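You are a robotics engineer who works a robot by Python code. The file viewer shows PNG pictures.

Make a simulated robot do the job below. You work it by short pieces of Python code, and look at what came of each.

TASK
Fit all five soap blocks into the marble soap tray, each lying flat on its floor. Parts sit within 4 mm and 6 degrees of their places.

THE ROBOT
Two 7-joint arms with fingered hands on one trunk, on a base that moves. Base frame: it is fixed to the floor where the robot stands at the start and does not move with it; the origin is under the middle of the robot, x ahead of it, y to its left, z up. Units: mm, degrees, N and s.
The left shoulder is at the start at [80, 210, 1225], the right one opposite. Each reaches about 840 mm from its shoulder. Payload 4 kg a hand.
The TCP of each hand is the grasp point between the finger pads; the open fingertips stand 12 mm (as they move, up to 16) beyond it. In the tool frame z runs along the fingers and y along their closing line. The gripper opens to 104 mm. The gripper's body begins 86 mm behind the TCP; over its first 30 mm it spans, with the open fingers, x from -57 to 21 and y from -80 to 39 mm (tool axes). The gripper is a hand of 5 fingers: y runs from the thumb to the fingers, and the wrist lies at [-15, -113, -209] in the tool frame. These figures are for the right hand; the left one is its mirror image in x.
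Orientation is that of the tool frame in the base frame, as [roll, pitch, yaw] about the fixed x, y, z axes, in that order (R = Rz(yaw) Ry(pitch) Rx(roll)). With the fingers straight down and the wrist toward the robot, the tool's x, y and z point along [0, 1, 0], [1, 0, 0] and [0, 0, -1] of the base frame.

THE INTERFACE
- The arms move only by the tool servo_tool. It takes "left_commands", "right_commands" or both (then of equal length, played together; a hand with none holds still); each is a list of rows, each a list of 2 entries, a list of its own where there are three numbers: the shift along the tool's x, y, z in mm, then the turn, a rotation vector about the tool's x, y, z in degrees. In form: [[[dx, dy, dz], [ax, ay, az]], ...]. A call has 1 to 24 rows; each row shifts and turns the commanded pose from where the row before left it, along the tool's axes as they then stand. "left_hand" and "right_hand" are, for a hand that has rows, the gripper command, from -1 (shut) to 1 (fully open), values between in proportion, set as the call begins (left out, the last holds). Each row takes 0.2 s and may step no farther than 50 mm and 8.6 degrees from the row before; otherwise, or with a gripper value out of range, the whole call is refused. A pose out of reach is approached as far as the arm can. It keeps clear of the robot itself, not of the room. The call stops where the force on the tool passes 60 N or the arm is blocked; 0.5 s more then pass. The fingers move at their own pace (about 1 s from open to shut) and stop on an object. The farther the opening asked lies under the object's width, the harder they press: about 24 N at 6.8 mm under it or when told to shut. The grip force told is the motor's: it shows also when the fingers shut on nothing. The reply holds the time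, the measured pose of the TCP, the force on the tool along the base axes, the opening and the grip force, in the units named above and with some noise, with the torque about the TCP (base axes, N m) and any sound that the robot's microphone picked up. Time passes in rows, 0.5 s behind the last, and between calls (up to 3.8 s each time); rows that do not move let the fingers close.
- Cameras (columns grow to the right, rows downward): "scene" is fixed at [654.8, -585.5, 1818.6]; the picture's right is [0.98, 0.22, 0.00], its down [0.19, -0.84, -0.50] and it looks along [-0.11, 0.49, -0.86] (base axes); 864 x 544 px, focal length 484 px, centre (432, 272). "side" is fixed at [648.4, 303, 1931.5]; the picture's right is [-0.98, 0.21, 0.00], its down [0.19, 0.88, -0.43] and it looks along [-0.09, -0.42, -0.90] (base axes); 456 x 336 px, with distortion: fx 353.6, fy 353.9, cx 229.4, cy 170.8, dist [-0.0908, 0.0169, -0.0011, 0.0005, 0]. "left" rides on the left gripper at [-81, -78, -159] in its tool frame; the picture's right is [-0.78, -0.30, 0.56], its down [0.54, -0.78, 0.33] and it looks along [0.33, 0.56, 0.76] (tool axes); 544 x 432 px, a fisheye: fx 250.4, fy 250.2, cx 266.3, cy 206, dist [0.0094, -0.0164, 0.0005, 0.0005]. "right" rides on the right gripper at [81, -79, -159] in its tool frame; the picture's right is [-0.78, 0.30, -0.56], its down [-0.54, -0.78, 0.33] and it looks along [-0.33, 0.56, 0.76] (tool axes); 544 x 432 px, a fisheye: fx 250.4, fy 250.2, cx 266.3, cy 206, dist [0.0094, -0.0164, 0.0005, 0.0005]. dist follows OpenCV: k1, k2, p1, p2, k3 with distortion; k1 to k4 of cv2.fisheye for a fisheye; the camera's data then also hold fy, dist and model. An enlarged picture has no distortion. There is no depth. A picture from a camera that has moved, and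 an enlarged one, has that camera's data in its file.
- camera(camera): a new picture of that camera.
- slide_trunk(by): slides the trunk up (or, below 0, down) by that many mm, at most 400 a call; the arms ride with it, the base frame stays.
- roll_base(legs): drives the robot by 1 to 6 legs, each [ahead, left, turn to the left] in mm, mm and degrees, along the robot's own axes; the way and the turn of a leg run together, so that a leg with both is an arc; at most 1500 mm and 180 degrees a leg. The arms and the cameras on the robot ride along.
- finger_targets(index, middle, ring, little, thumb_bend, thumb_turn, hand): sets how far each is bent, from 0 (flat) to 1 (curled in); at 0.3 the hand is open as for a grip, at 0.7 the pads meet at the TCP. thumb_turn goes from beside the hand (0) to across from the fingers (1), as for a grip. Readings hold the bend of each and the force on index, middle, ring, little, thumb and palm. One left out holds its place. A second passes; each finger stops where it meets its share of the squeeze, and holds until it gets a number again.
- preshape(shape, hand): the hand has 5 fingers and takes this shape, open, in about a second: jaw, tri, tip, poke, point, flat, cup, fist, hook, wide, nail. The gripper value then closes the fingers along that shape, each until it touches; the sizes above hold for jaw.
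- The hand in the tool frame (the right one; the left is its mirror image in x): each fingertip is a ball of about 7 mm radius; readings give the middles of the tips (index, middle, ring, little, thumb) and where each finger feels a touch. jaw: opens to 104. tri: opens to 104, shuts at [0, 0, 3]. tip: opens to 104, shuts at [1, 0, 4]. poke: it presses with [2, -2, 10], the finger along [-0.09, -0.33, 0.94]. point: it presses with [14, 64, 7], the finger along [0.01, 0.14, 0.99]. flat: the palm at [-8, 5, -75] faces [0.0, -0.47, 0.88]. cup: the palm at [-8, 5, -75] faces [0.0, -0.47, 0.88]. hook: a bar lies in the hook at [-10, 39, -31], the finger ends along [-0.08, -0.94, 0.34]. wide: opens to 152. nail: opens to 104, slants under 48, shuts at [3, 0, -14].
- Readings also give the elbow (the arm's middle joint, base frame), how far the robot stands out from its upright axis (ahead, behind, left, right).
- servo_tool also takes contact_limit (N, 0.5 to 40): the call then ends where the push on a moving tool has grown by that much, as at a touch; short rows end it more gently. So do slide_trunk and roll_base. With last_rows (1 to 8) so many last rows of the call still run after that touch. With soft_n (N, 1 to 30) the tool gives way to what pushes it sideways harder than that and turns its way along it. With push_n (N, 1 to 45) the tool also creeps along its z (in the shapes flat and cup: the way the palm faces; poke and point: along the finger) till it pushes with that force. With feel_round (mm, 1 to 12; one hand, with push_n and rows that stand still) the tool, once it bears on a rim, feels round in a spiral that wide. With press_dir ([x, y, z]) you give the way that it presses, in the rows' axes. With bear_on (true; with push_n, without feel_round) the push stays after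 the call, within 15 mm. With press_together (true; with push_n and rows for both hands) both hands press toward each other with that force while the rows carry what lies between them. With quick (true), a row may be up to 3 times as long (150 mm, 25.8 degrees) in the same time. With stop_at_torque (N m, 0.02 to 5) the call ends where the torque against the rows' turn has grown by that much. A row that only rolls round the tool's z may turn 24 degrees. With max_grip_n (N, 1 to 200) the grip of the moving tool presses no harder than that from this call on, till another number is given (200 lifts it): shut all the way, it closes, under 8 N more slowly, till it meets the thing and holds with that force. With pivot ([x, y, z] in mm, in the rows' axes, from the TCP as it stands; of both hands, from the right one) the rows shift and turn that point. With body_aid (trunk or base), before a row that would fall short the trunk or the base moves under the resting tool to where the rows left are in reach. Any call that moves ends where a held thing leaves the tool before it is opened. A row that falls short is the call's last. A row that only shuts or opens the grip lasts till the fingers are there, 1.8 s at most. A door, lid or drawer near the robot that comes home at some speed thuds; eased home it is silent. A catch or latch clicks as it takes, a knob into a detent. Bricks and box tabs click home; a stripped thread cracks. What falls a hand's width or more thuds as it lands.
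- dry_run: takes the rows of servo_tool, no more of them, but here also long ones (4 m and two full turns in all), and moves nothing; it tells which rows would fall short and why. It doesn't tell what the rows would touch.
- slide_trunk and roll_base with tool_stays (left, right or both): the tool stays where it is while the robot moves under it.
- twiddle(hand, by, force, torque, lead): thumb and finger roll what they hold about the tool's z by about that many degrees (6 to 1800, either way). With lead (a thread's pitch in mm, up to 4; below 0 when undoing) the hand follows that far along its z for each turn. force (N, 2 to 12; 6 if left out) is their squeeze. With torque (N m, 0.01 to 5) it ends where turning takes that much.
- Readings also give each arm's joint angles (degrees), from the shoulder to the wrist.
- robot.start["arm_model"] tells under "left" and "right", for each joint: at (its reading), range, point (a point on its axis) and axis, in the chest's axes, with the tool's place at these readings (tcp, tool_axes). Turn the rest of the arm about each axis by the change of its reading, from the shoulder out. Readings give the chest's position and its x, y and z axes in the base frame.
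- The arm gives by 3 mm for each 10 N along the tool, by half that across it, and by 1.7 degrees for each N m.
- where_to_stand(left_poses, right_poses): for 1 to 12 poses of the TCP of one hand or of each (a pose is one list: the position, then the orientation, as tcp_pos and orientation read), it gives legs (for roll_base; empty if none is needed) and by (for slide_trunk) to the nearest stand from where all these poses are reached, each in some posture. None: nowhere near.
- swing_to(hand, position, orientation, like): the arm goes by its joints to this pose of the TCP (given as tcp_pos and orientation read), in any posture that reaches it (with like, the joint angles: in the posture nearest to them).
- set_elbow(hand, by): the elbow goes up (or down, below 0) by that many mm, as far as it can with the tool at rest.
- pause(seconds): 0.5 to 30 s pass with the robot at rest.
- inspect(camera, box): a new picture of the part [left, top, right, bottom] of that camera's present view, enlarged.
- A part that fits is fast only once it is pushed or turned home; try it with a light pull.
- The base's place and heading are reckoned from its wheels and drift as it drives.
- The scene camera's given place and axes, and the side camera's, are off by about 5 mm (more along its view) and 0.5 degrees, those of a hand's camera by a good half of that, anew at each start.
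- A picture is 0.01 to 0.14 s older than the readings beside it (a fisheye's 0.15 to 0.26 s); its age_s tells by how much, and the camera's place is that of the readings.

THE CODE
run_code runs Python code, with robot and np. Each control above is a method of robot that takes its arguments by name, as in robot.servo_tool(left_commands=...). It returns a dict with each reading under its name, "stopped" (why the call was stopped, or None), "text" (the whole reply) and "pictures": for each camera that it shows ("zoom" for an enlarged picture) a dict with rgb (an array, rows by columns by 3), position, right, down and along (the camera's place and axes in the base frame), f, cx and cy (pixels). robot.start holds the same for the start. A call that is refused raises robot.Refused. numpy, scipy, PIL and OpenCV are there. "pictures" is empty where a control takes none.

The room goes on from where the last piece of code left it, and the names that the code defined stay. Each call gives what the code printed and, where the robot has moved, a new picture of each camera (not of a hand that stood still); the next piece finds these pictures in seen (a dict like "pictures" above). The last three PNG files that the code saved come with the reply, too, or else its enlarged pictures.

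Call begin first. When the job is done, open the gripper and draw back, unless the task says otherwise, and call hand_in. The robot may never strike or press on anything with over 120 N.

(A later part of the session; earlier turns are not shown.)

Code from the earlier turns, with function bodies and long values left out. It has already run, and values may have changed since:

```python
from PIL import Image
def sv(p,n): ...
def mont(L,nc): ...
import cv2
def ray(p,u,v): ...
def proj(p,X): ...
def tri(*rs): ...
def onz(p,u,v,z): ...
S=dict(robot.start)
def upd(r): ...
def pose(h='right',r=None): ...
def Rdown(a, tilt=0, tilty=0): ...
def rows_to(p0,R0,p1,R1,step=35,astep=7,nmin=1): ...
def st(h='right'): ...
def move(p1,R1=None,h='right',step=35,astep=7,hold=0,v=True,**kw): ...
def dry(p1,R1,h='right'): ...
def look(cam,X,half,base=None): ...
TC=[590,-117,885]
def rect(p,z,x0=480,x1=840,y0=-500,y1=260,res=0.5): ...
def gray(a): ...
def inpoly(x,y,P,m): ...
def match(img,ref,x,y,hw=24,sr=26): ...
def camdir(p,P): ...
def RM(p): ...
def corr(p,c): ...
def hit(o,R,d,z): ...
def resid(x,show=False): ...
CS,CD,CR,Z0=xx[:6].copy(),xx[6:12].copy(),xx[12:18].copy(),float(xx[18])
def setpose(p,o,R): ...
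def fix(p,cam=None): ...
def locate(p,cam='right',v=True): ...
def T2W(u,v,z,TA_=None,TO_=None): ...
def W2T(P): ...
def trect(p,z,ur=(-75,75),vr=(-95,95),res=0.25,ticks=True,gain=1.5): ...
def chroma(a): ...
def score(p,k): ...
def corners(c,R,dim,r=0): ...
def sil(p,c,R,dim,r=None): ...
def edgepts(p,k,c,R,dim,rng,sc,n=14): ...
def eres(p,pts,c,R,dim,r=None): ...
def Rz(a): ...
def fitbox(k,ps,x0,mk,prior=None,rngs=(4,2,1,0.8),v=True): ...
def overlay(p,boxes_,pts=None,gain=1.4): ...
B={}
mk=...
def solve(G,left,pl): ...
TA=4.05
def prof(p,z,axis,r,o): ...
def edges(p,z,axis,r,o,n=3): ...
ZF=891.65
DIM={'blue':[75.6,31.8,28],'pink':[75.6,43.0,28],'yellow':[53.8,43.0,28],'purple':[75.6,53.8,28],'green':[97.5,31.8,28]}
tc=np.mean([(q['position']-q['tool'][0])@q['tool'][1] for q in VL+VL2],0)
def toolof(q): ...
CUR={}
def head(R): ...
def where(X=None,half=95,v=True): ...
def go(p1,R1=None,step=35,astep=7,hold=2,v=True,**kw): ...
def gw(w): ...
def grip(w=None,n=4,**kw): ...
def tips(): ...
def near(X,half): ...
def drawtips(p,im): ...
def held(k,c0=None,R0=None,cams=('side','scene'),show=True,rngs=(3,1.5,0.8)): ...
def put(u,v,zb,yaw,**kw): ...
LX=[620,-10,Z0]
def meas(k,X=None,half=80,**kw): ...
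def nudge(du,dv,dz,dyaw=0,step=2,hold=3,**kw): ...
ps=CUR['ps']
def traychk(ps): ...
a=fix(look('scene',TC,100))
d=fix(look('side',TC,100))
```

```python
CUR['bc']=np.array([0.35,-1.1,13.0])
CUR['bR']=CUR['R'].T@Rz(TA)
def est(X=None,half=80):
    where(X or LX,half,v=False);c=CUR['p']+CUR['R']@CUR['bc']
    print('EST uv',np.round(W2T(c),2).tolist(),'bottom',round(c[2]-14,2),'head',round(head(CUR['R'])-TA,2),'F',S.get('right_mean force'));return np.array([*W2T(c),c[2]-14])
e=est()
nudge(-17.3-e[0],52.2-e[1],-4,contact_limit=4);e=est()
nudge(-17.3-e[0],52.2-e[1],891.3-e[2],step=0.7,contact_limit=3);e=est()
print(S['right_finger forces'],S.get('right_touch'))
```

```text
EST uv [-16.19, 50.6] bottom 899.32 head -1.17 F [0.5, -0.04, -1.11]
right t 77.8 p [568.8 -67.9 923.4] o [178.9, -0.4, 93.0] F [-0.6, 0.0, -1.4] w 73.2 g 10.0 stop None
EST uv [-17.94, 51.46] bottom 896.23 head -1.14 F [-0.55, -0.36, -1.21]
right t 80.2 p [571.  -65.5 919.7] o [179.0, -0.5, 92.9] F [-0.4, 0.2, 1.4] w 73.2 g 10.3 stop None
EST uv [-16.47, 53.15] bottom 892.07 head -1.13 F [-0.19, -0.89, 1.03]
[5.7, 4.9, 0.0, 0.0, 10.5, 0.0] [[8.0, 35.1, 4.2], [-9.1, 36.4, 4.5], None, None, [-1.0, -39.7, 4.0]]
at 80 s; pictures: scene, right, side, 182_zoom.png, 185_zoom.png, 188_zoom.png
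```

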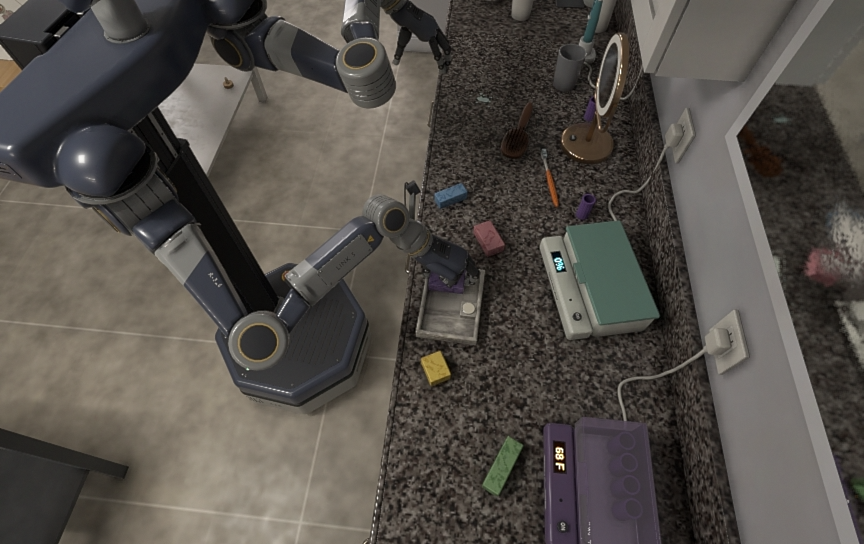

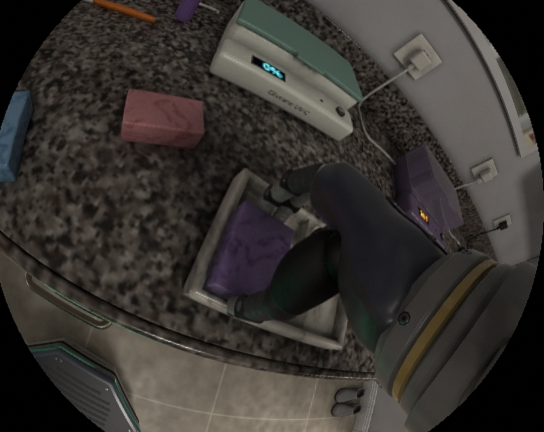

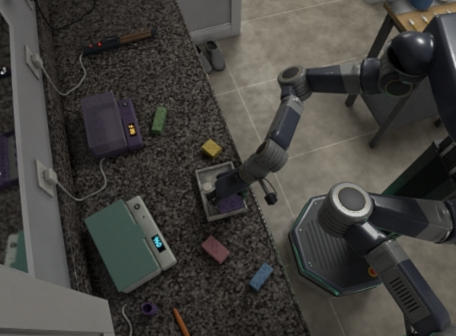

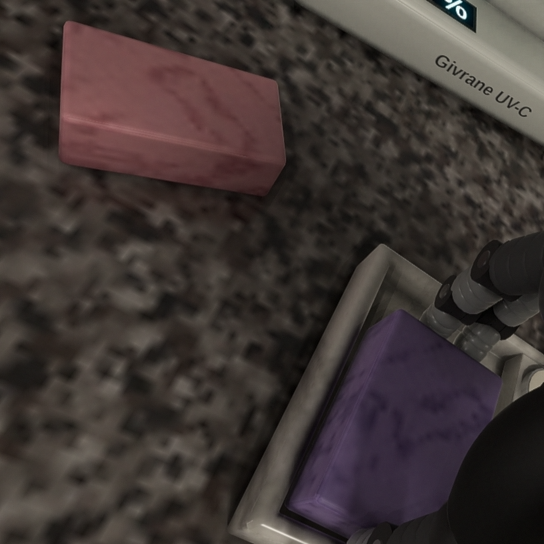

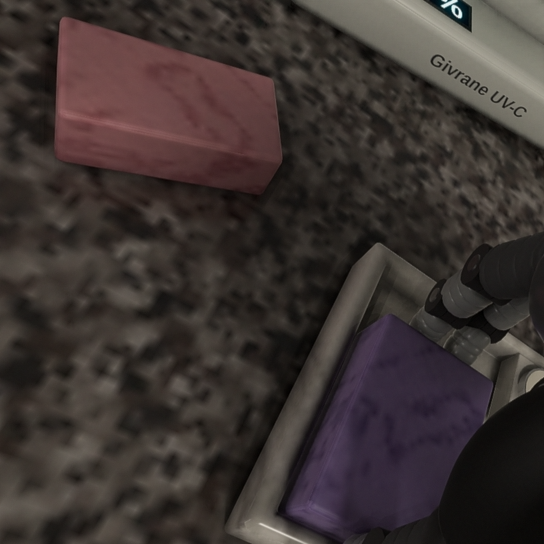

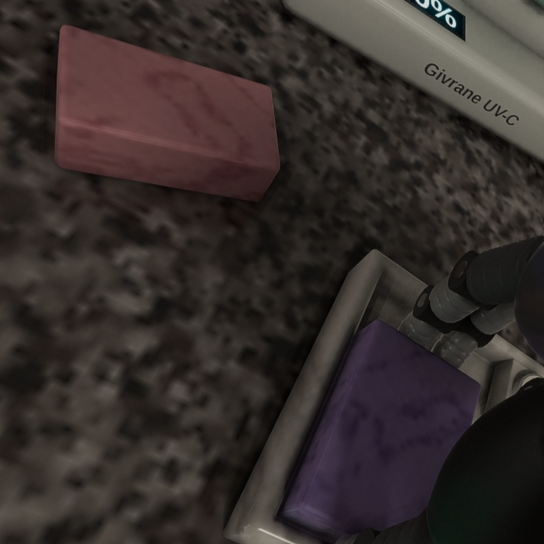

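```python
nudge(-1.3,-0.2,0.2,step=0.5,contact_limit=3);e=est()
grip(88,n=5)
go(CUR['p']+[0,0,70],step=10)
go([600,-200,1010],Rdown(0),hold=3)
where([660,-130,Z0],90)
def intray(k,x0,extra=[],name='a.png'):
    c0=T2W(x0[0],x0[1],ZF+14);ps=[near(c0,max(DIM[k])*0.5+15)]+[fix(look(c,c0,60)) for c in ('side','scene')]
    mk3=lambda x:(T2W(x[0],x[1],ZF+14+x[3]),Rz(TA+x[2]),DIM[k])
    x,pts=fitbox(k,ps,np.array(list(x0)+[0.]),mk3,prior=[3,3,3,1],rngs=(2,1,0.8))
    ims=[overlay(p,[mk3(x)],q,gain=1.8) for p,q in zip(ps,pts)]
    Image.fromarray(np.hstack([cv2.resize(i,(int(i.shape[1]*480/i.shape[0]),480)) for i in ims])).save(name)
    return x
PL={'purple':intray('purple',[-17.4,52.4,0])}
a=fix(look('scene',TC,100));d=fix(look('side',TC,100));traychk([a,d,CUR['q']])
```

```text
right t 81.6 p [569.5 -67.1 919.5] o [179.0, -0.5, 92.9] F [0.9, 0.0, 1.8] w 72.3 g 9.8 stop None
EST uv [-17.23, 52.69] bottom 891.79 head -1.12 F [1.29, -0.43, 1.63]
right t 83.6 p [569.4 -66.9 919. ] o [178.8, -0.4, 93.0] F [0.2, -1.0, 0.2] w 88.5 g 0.0 stop None
[[9.4, 51.2, 4.1], [-9.6, 51.0, 4.2]] [0.5, -52.6, 3.1] [0.0, 0.1, 0.0, 0.0, 0.0, 0.1]
right t 86.2 p [569.5 -66.  987.5] o [178.8, -0.4, 93.0] F [0.1, -0.8, 0.1] w 88.5 g 0.0 stop None
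right t 87.7 p [ 600.1 -202.5 1009. ] o [179.9, 0.1, 89.7] F [0.3, 0.7, 0.4] w 88.5 g 0.0 stop None
locate 121 res 0.01 shift [ 0.8 -0.4 -1.2]
TCP [ 600.5 -201.9 1008.5] head -0.28 z axis [0.11, -0.07] read [ 600.1 -202.5 1009. ]
purple [-17.53, 52.37, -0.39, -0.65] n [112, 82, 52] mad [0.17, 0.1, 0.06]
scene near [(-65.35, -9)] [(-63.5, 101)] far [(62.45, -110)] [(62.5, -103)] +v [(87.0, -140)] -v [(-84.1, 21)]
side near [(-63.55, 104)] [(-63.6, 109)] far [(63.0, -60)] [(63.05, -65)] +v [(87.25, -11)] -v [(-81.75, 72)]
right near [(-61.3, 21)] [] far [(61.9, -86)] [(61.9, -100)] +v [(87.35, -132)] -v [(-81.95, 109)]
at 88 s; pictures: scene, right, side, a.png
```

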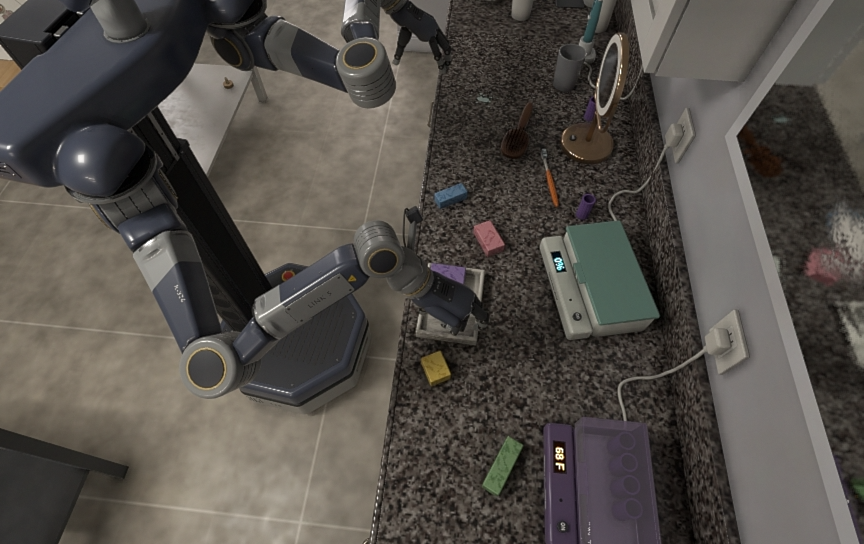

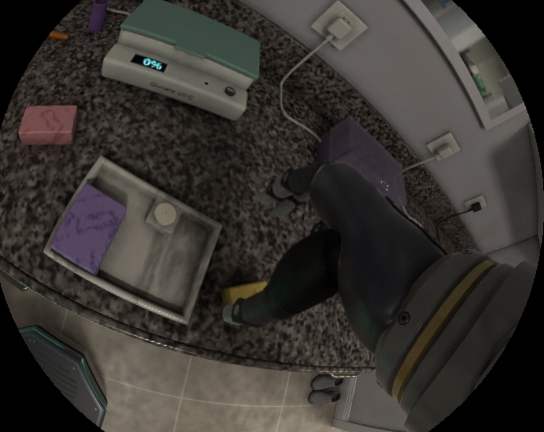

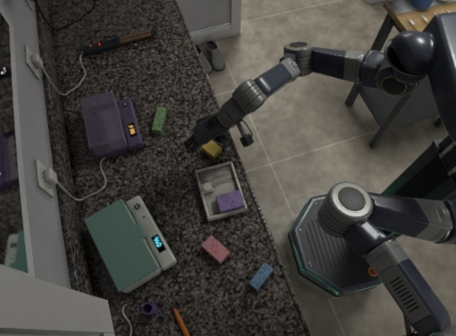

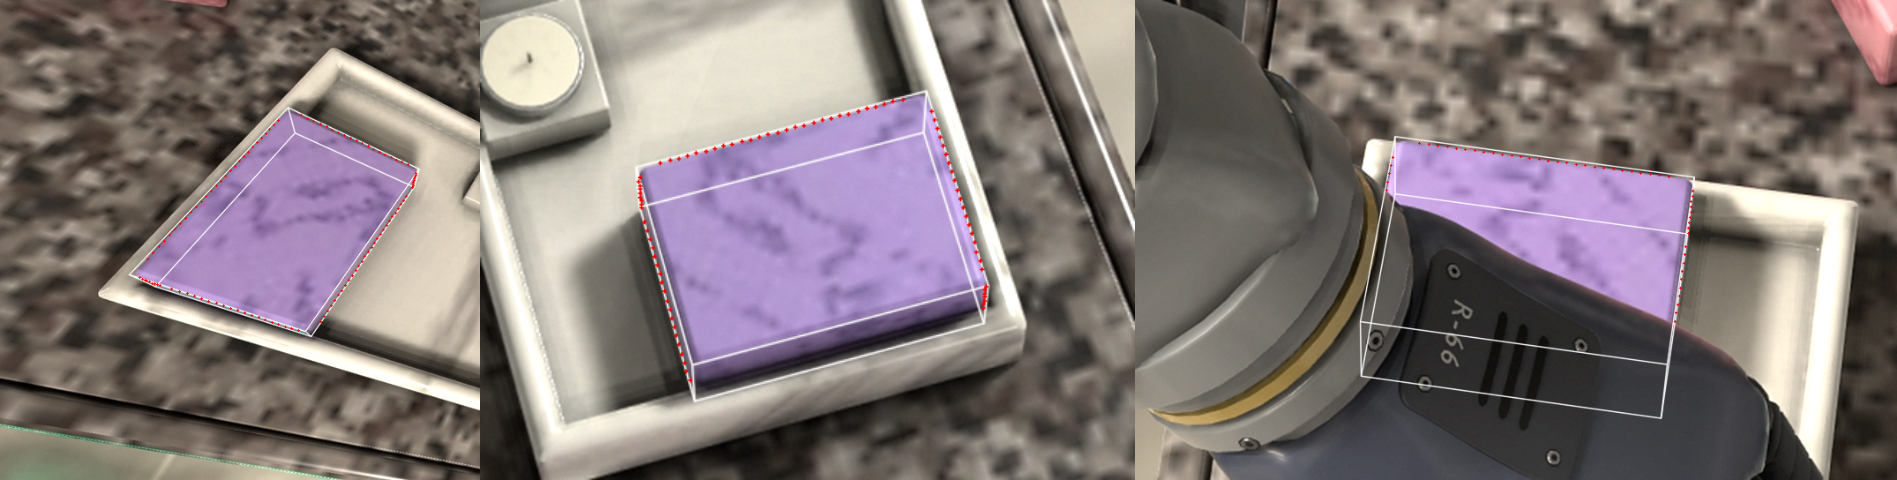

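```python
def approach(k,hd,w,X,off=(0,0),zg=906.5,zt=1000):
    b=B[k];R=Rdown(hd);P=np.array([b[0],b[1],0])+R@np.array([off[0],off[1],0]);P[2]=0
    print(dry(P+[0,0,zg],R).split('\n')[0])
    go(P+[0,0,zt],R,right_hand=gw(w),step=30)
    go(P+[0,0,935],step=20,hold=3)
    where(X,70)
    go(P+[0,0,zg],R,step=6,contact_limit=6)
    where(X,70);print(tips(),'want',P)
    z=near([b[0],b[1],897],70);i1=drawtips(z,overlay(z,[mk(b)],gain=2))
    z=fix(look('side',[b[0],b[1],897],60));i2=drawtips(z,overlay(z,[mk(b)],gain=2))
    Image.fromarray(np.hstack([cv2.resize(i,(int(i.shape[1]*544/i.shape[0]),544)) for i in (i1,i2)])).save('a.png')
print(onz(fix(seen['scene'],'scene'),545,480,900))
approach('green',B['green'][2]-90,50,[700,-340,Z0])
```

```text
[ 821.  -425.1  900. ]
every row is in reach
right t 90.9 p [ 742.8 -415.7 1000. ] o [-180.0, -0.1, 71.3] F [-0.4, 0.7, -0.8] w 50.5 g 0.1 stop None
right t 92.4 p [ 744.1 -415.2  935.5] o [179.9, -0.1, 71.4] F [0.9, -0.7, 0.1] w 50.5 g 0.1 stop None
locate 113 res 0.021 shift [-0.2 -0.6  0.2]
TCP [ 743.  -414.6  936.2] head -18.62 z axis [0.03, 0.13] read [ 744.1 -415.2  935.5]
right t 94.2 p [ 745.4 -418.   905.5] o [-179.9, -0.2, 70.8] F [0.5, 1.0, 0.0] w 50.5 g 0.0 stop None
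locate 96 res 0.019 shift [ 0.2 -0.6 -0.5]
TCP [ 745.1 -416.7  905.4] head -19.16 z axis [-0.06, 0.16] read [ 745.4 -418.   905.5]
[[ 778.  -418.4  901.3]
 [ 772.2 -435.5  901.8]
 [ 713.8 -405.4  902.6]] want [ 745.  -417.1    0. ]
at 94 s; pictures: scene, right, side, a.png
```

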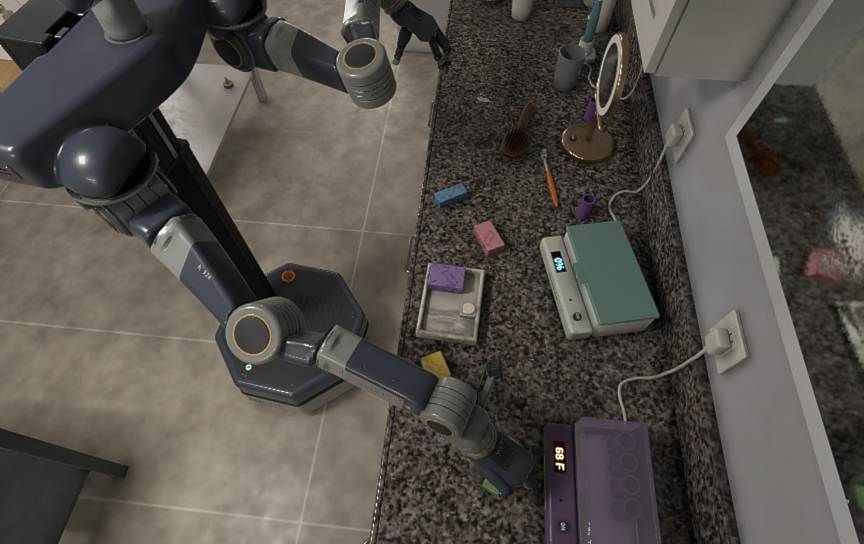

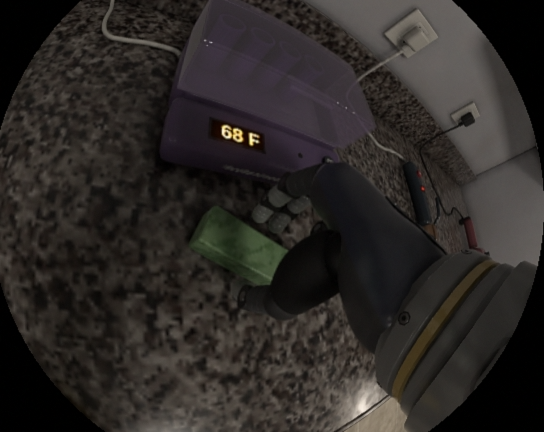

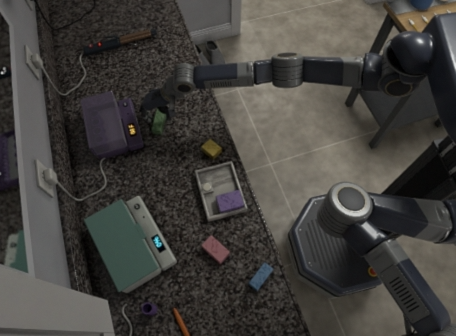

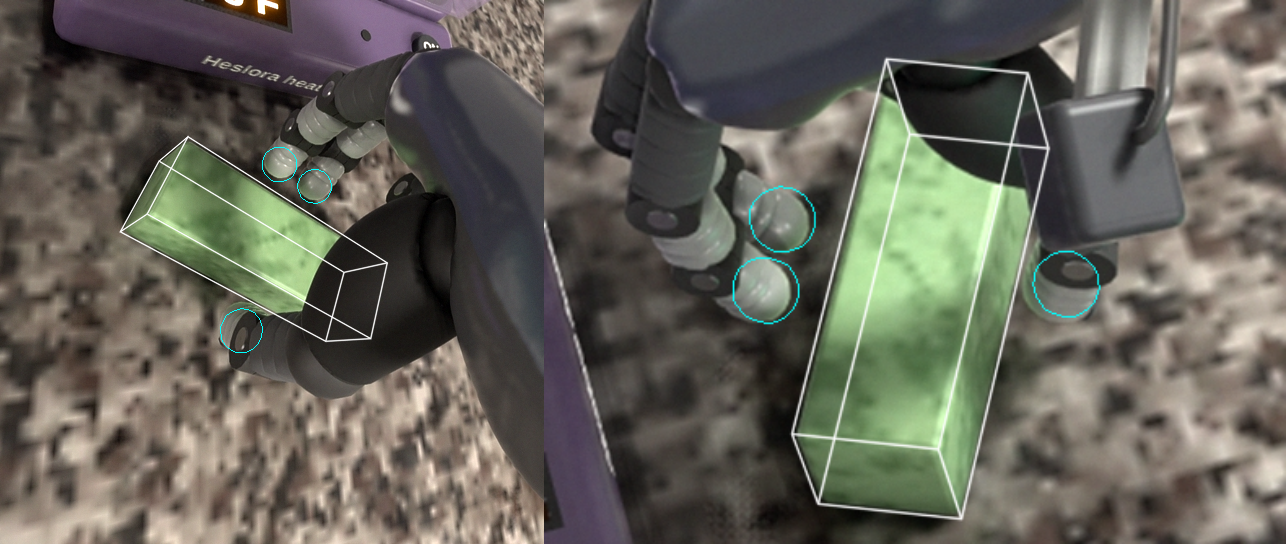

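```python
def pick(k,X,lift=45):
    b=B[k];grip(None,n=6,max_grip_n=10)
    go(CUR['p']+[0,0,lift],step=8,hold=3)
    where(X,70)
    return held(k,np.array([b[0],b[1],Z0+14+lift]),Rz(b[2]),rngs=(5,2.5,1.5,1,0.8))
go(CUR['p']+[0,0,0.8])
c,R=pick('green',[700,-340,Z0])
import shutil;shutil.copy('a.png','b.png')
go(CUR['p']+[0,0,22])
put(-38.4,-24.5,945,90,step=22)
put(-38.4,-24.5,925,90,step=8,hold=3)
LX=[640,-30,Z0]
c,R=meas('green',half=100,rngs=(3,1.5,1,0.8))
```

```text
right t 94.9 p [ 746.1 -416.9  907.9] o [-179.9, -0.2, 70.8] F [0.4, -0.4, 0.2] w 50.5 g 0.1 stop None
right t 97.3 p [ 746.3 -416.9  907.9] o [180.0, -0.2, 70.8] F [0.8, 0.3, 0.7] w 26.1 g 9.3 stop None
[[9.0, 18.5, 3.0], [-9.2, 18.7, 4.2]] [0.3, -22.7, 2.4] [5.5, 4.1, 0.0, 0.1, 9.3, 0.1]
!! resync  joints allow a turn about the tool's z of: [30.0, -20.0]
trunk travel left (down, up): [-602.0, 238.0]
robot x, y, heading: [0.2, 0.3, -0.4]
stands out: [792.0, 270.0, 457.0, 484.0]
chest position: [3.1, -1.1, 1226.3]
chest axes: [[1.0, 0.0, -0.0034], [0.0, 1.0, 0.0005], [0.0034, -0.0005, 1.0]]
stopped in row 6 (right hand): the held thing left the tool; the commanded pose is now the measured one
right t 98.8 p [ 744.7 -416.8  935.4] o [-179.9, -0.2, 70.8] F [0.1, 0.9, 0.7] w 7.6 g 0.1 stop stopped in row 6 (right hand): the held thing left the tool; the commanded pose is now the measured one
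locate 103 res 0.02 shift [-0.1  0.8 -2.3]
TCP [ 744.  -417.1  936.9] head -19.18 z axis [-0.03, 0.14] read [ 744.7 -416.8  935.4]
green [-0.19, 0.03, -9.12, -0.59, -0.22, 3.89] n [2, 2, 0] mad [0.28, 0.04, None]
BLOCK uv [133.22, -310.2] bottom z 915.59 rpy [-0.5, -0.38, -19.08] in tool [0.3 0.8 7.3]
right t 100.0 p [ 743.4 -417.5  958.1] o [-179.9, -0.2, 70.9] F [0.1, 0.0, 0.7] w 0.0 g 10.0 stop None
right t 104.4 p [ 553.5 -143.8  965.1] o [-179.8, -0.3, 89.7] F [0.6, 0.6, 0.1] w 0.0 g 10.1 stop None
right t 105.7 p [ 552.2 -143.2  946.1] o [-179.8, -0.3, 89.7] F [0.8, 0.3, -0.5] w 0.0 g 9.4 stop None
green [0.77, 0.06, 0.23, -0.12, -0.11, 0.42] n [1, 0, 0] mad [0.0, None, None]
BLOCK uv [-36.78, -24.04] bottom z 923.81 rpy [-0.43, -0.41, 0.27] in tool [0.3 1.5 7. ]
at 106 s; pictures: scene, right, side, b.png, a.png
```

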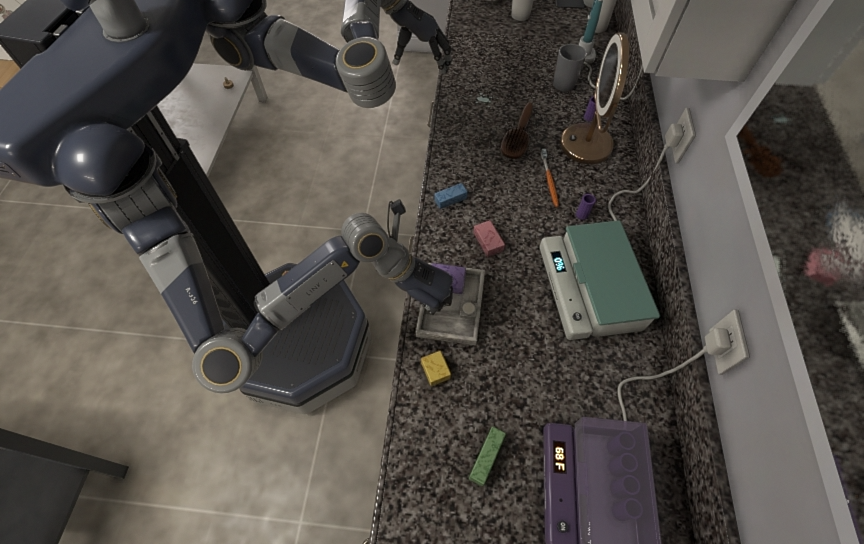

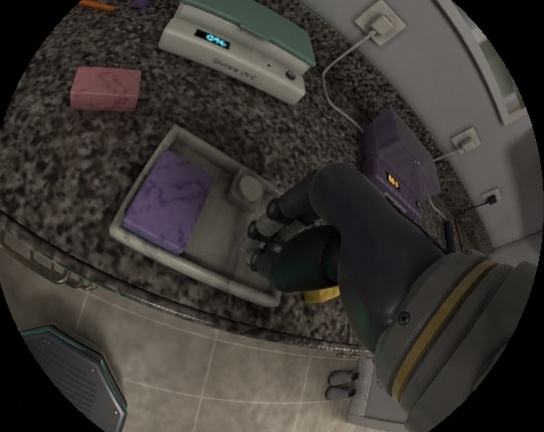

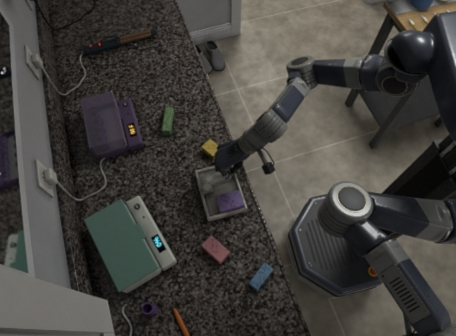

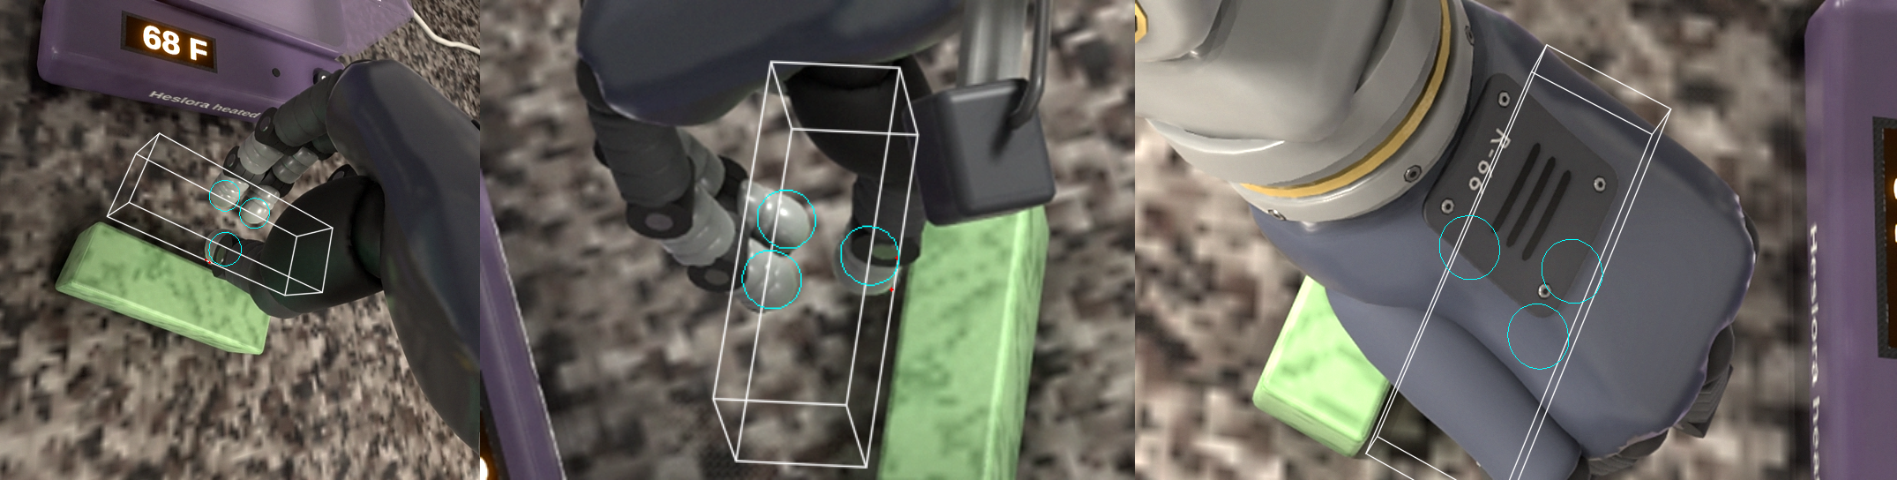

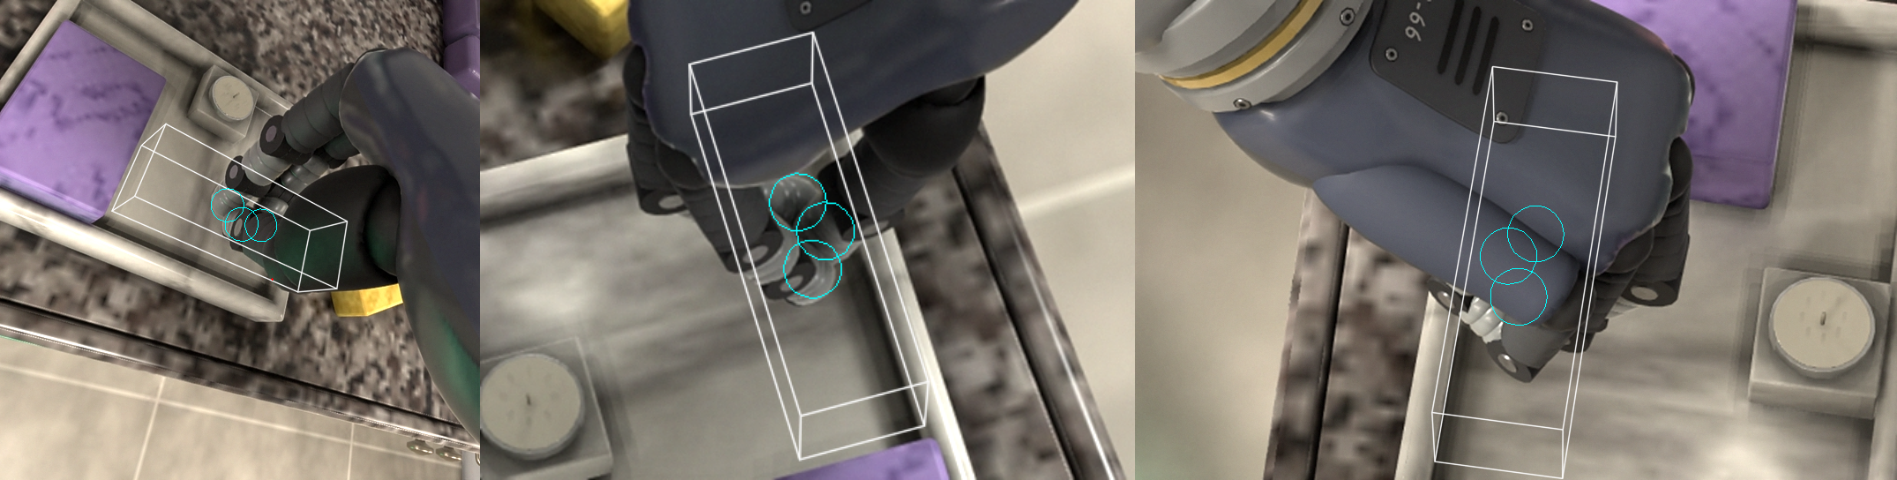

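```python
_go=go
def go(*a,soft=False,**k):
    r=_go(*a,**k)
    if r['stopped'] and not (soft and 'changed by as much' in r['stopped']): raise RuntimeError(r['stopped'])
    return r
go(CUR['p']+[0,0,50],step=15)
go([620,-440,1010],Rdown(-10),right_hand=gw(50),hold=3)
where([680,-370,Z0],90)
g=onz(fix(seen['scene'],'scene'),487,456,905);print(g)
ps=[fix(look('scene',g,70)),fix(look('side',g,70)),near(g-[0,0,10],70)]
x,pts=fitbox('green',ps,[g[0],g[1],74,97.5,30,30],mk,rngs=(6,4,2,1,0.8))
Image.fromarray(np.hstack([cv2.resize(i,(int(i.shape[1]*480/i.shape[0]),480)) for i in [overlay(p,[mk(x)],q) for p,q in zip(ps,pts)]])).save('a.png')
```

```text
right t 107.0 p [ 553.3 -143.2  995.3] o [-179.8, -0.3, 89.8] F [-0.3, -0.6, -0.2] w 0.0 g 10.2 stop None
right t 109.5 p [ 620.9 -442.  1009.1] o [-179.6, -0.1, 80.1] F [0.0, -0.9, 0.4] w 49.6 g 0.0 stop None
locate 107 res 0.011 shift [ 0.4 -0.4  0.8]
TCP [ 620.5 -441.2 1009.2] head -9.84 z axis [-0.48, 0.3] read [ 620.9 -442.  1009.1]
[ 714.4 -408.9  905. ]
green [715.48, -406.94, 75.13, 97.52, 27.78, 31.51] n [114, 114, 114] mad [0.04, 0.2, 0.07]
at 110 s; pictures: scene, right, side, a.png
```

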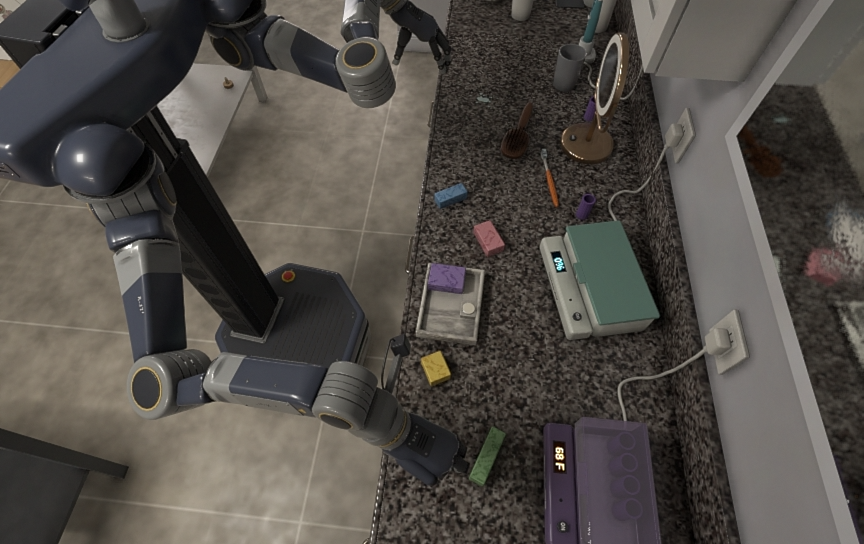

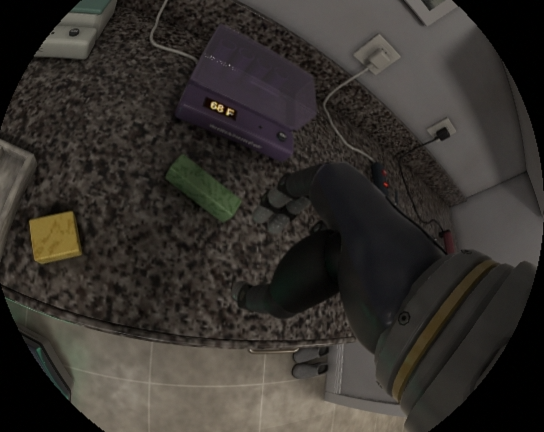

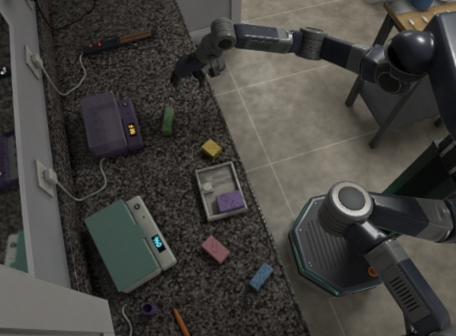

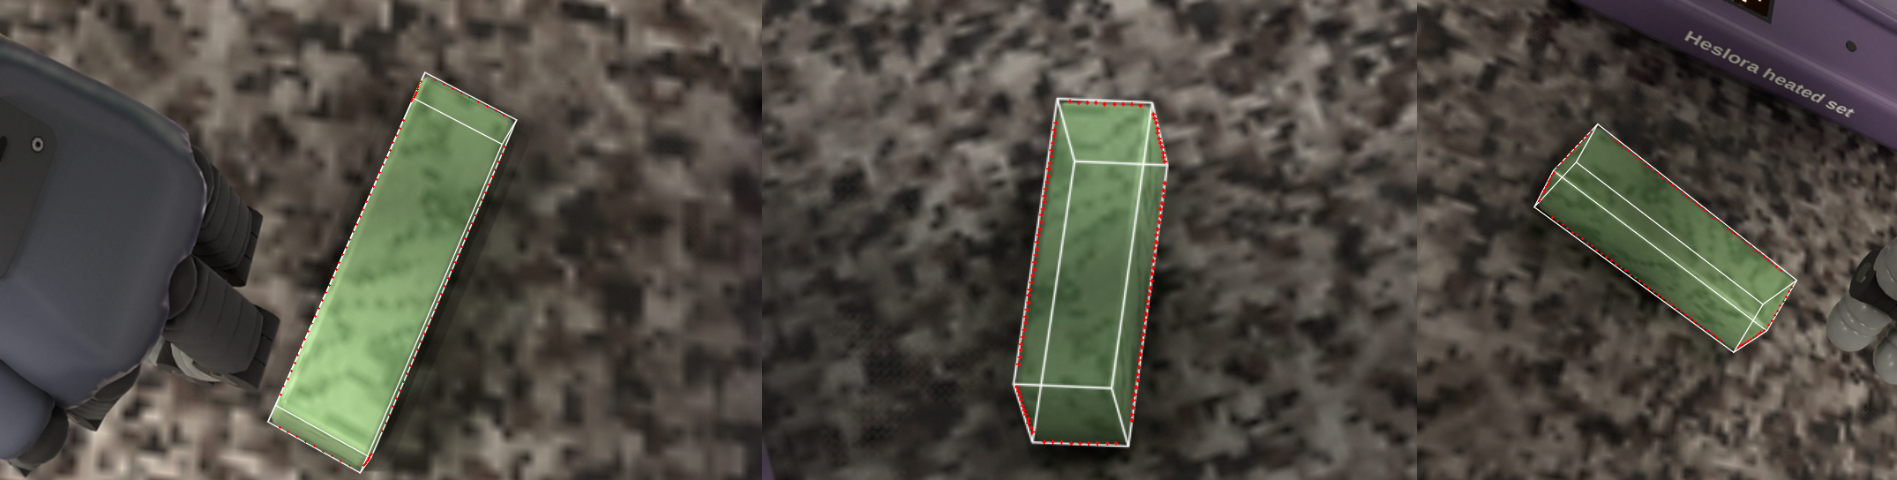

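```python
gx=x.copy();hd=gx[2]-90;Rg=Rdown(hd);sdir=Rg[:,1]
go([gx[0],gx[1],960],Rg,right_hand=gw(44),hold=3)
th=np.array(S['right_fingertips'][4]);print(S['right_fingertips'])
piv=np.array([gx[0],gx[1],Z0])+sdir*13.9
def tcp_for(s,h): return piv+sdir*s+[0,0,h]-Rg@np.array([0,th[1],2.8])
go(tcp_for(-39,55),hold=3);where([680,-340,Z0],70)
go(tcp_for(-39,25),Rg,step=6,contact_limit=5);where([680,-340,Z0],70);print((tips()-piv)@sdir,tips()[:,2]-Z0)
pts=[tcp_for(-34.8,25)]
for a in np.radians(np.arange(5,56,5)):
    pts.append(tcp_for(-34.8*np.cos(a)+25*np.sin(a),34.8*np.sin(a)+25*np.cos(a)))
rows=[];p0=CUR['p']
for p in pts: rows.append([(CUR['R'].T@(p-p0)).tolist(),[0,0,0]]);p0=p
print(pts[-1])
r=upd(robot.servo_tool(right_commands=rows+[[[0,0,0],[0,0,0]]]*3,contact_limit=6));st()
where([680,-340,Z0],70)
sv(look('side',[735,-412,895],60),'a.png')
```

```text
right t 111.2 p [ 716.3 -405.7  961.6] o [179.8, 0.1, 75.2] F [-0.7, 0.1, 0.0] w 43.8 g 0.0 stop None
[[7.4, 27.8, 4.0], [-8.7, 29.8, 3.9], [-24.8, -6.1, -55.5], [-37.3, -7.8, -61.2], [0.0, -29.5, 3.1]]
right t 112.0 p [ 719.9 -409.   938.6] o [179.8, 0.1, 75.2] F [-0.3, 0.4, 0.7] w 44.1 g 0.0 stop None
locate 104 res 0.015 shift [ 0.7 -0.1  0.9]
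TCP [ 720.7 -408.2  938.7] head -14.78 z axis [0.12, -0.2] read [ 719.9 -409.   938.6]
right t 114.4 p [ 720.4 -409.1  907.5] o [179.8, 0.1, 75.2] F [-0.9, 0.1, 0.1] w 44.1 g 0.2 stop None
locate 101 res 0.017 shift [-0.6 -0.5 -0.3]
TCP [ 719.7 -407.5  906.5] head -14.82 z axis [0.19, -0.17] read [ 720.4 -409.1  907.5]
[ 18.2  20.2 -39.1] [22.9 23.  23.6]
[ 757.9 -418.2  925.4]
right t 117.6 p [ 757.7 -417.9  927.4] o [179.8, 0.2, 75.2] F [-0.4, 0.0, 0.9] w 44.3 g 0.0 stop None
locate 99 res 0.023 shift [-0.5 -0.3 -1.2]
TCP [ 757.4 -417.8  926.1] head -14.82 z axis [0.19, -0.18] read [ 757.7 -417.9  927.4]
at 118 s; pictures: scene, right, side, a.png
```

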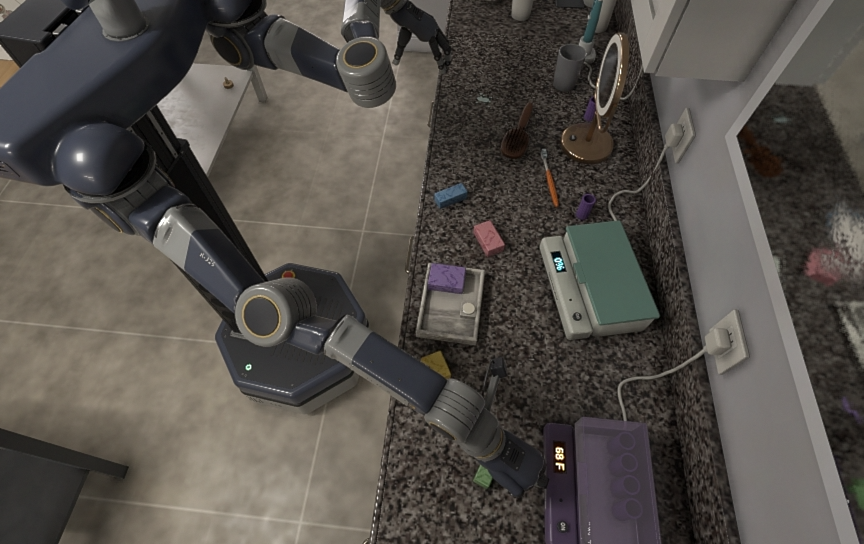

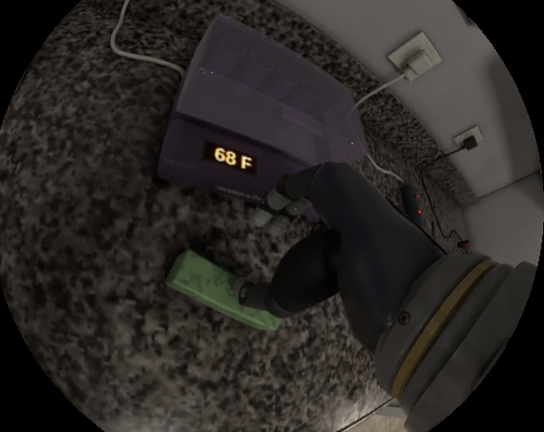

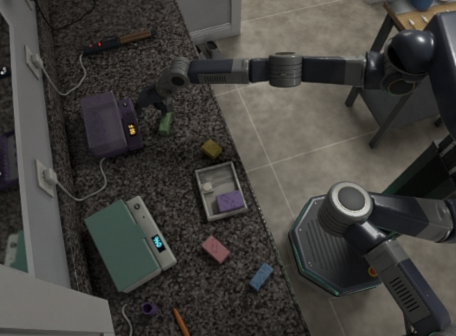

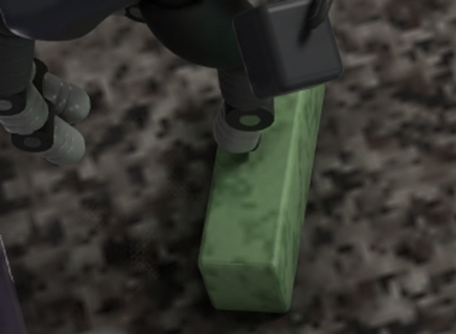

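```python
go(CUR['p']+[-20,5,40],step=15)
go([620,-440,1010],Rdown(-10),right_hand=1,hold=5)
print(S['right_fingertips'])
where([680,-370,Z0],90)
g=np.array([725,-410,895.])
ps=[fix(look('scene',g,70)),fix(look('side',g,70)),near(g,70)]
gx,pts=fitbox('green',ps,[g[0],g[1],74,97.5,27.8,31.5],mk,rngs=(6,4,2,1,0.8))
Image.fromarray(np.hstack([cv2.resize(i,(int(i.shape[1]*480/i.shape[0]),480)) for i in [overlay(p,[mk(gx)],q) for p,q in zip(ps,pts)]])).save('a.png')
def drypath(L):
    p0,R0=pose();rows=[];idx=[]
    for p,R in L:
        rows+=rows_to(p0,R0,np.array(p,float),R,120,25);p0,R0=np.array(p,float),R;idx.append(len(rows))
    print(idx,robot.dry_run(right_commands=rows)['text'].split('\n')[0])
for t in (42,-42): print(t,Rdown(gx[2],0,t)[:,2],Rdown(gx[2],0,t)@tc)
for t in (42,-42):
    drypath([([700,-400,1000],Rdown(gx[2],0,t)),([gx[0],gx[1],900],Rdown(gx[2],0,t))])
```

```text
right t 118.7 p [ 737.  -413.9  967.7] o [-179.9, -0.1, 75.0] F [-0.1, 0.2, 0.1] w 44.3 g 0.1 stop None
right t 120.6 p [ 619.6 -438.8 1007.7] o [180.0, -0.2, 80.0] F [-0.5, -0.6, -0.2] w 97.2 g 0.0 stop None
[[8.7, 57.3, 3.2], [-7.7, 58.9, 4.3], [-24.8, -6.1, -55.5], [-37.3, -7.8, -61.2], [0.4, -60.3, 1.2]]
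locate 112 res 0.011 shift [0.3 0.8 1. ]
TCP [ 618.6 -438.2 1009.6] head -10.0 z axis [0.14, 0.19] read [ 619.6 -438.8 1007.7]
green [724.61, -409.48, 74.26, 97.77, 27.79, 31.32] n [112, 112, 112] mad [0.09, 0.15, 0.06]
42 [-0.6  0.2 -0.7] [ 26.7 -86.4 173.8]
-42 [ 0.6 -0.2 -0.7] [-182.1  -27.6   67.1]
[4, 5] right hand would fall short: row 2, 3, 4, 5 (row 2: joint 4 at its end (1 is at the shoulder); short by 12.0 mm and 12.0 degrees; no clear posture reaches the last pose from here; it does with the base 450.0 mm ahead and 0.0 to the left; with body_aid the robot looks for a place from which the rows are in reach)
[4, 5] every row is in reach
at 124 s; pictures: scene, right, side, a.png
```

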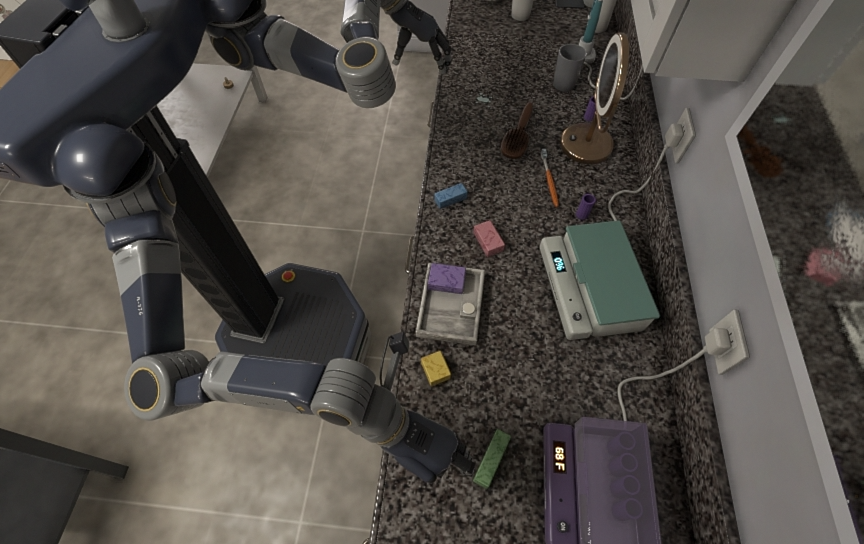

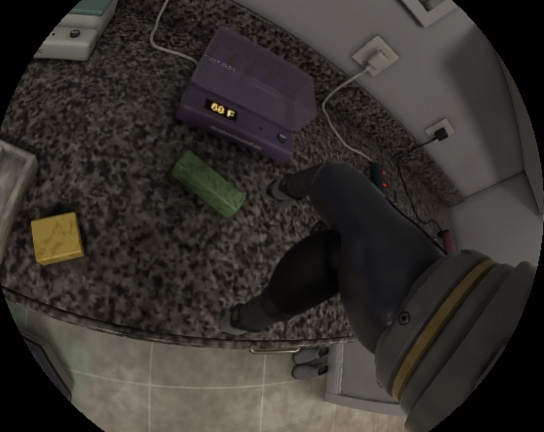

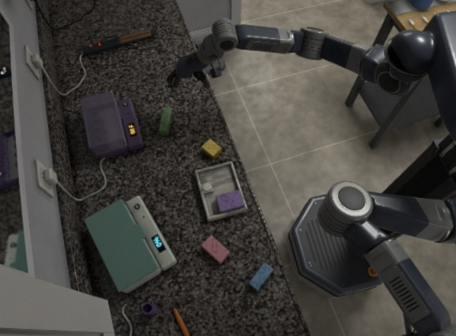

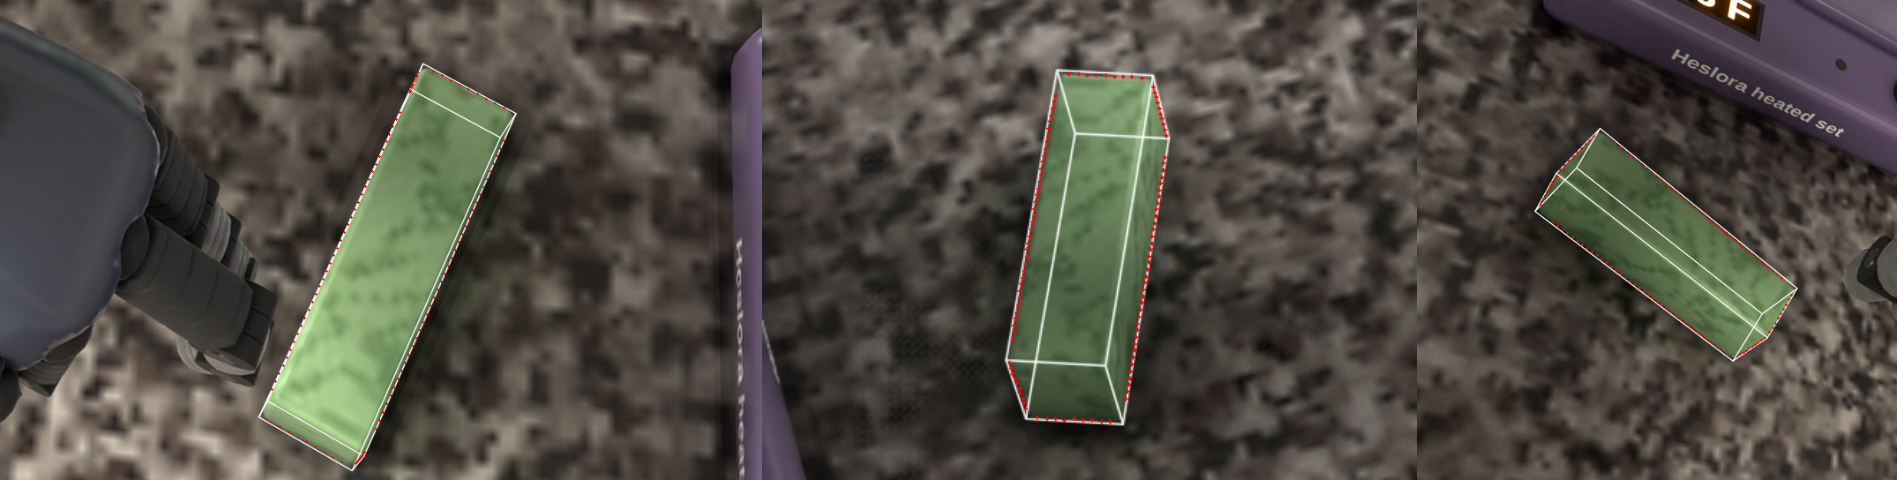

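```python
R1=Rdown(gx[2],0,-42)
for P,h in [([640,-380],45),([620,-370],30),([640,-380],15),([640,-380],-20),([640,-380],-45)]:
    print(P,h);drypath([([700,-400,1000],R1),([gx[0],gx[1],900],R1),([gx[0]-20,gx[1],960],R1),([*P,960],Rdown(h,0,42)),([*P,897],Rdown(h,0,42)),([*P,980],Rdown(h,0,42))])
print(S['right_bend'])
r=upd(robot.finger_targets(hand='right',index=0.24,middle=0.24,thumb_bend=0.16));print(r['right_fingertips'],r['right_gripper_width'],r['right_bend'])
```

```text
[640, -380] 45
[4, 5, 6, 10, 11, 12] right hand would fall short: row 8, 9, 10, 11, 12 (row 8: joint 4 at its end (1 is at the shoulder); short by 7.0 mm and 11.0 degrees; no clear posture reaches the last pose from here; it does with the base 200.0 mm ahead and 0.0 to the left; with body_aid the robot looks for a place from which the rows are in reach)
[620, -370] 30
[4, 5, 6, 10, 11, 12] right hand would fall short: row 9, 10, 11, 12 (row 9: joint 4 at its end (1 is at the shoulder); short by 13.0 mm and 16.0 degrees; no clear posture reaches the last pose from here; it does with the base 100.0 mm ahead and 0.0 to the left; it does with the tool turned by [-11.0, -24.0, -14.0] degrees about the base axes; with body_aid the robot looks for a place from which the rows are in reach)
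[640, -380] 15
[4, 5, 6, 10, 11, 12] right hand would fall short: row 10, 11, 12 (row 10: joint 4 at its end (1 is at the shoulder); short by 14.0 mm and 23.0 degrees; the last pose is in reach with the trunk moved by -50.0 mm; with body_aid the robot looks for a place from which the rows are in reach)
[640, -380] -20
[4, 5, 6, 11, 12, 13] every row is in reach
[640, -380] -45
[4, 5, 6, 12, 13, 14] every row is in reach
[0.31, 0.3, 0.95, 0.96, 0.34, 0.97]
[[7.3, 62.1, 1.0], [-11.1, 69.8, 3.2], [-24.8, -6.1, -55.5], [-37.3, -7.8, -61.2], [-1.2, -69.8, -3.9]] 118.7 [0.26, 0.24, 0.95, 0.96, 0.25, 0.97]
at 128 s; pictures: scene, right, side
```

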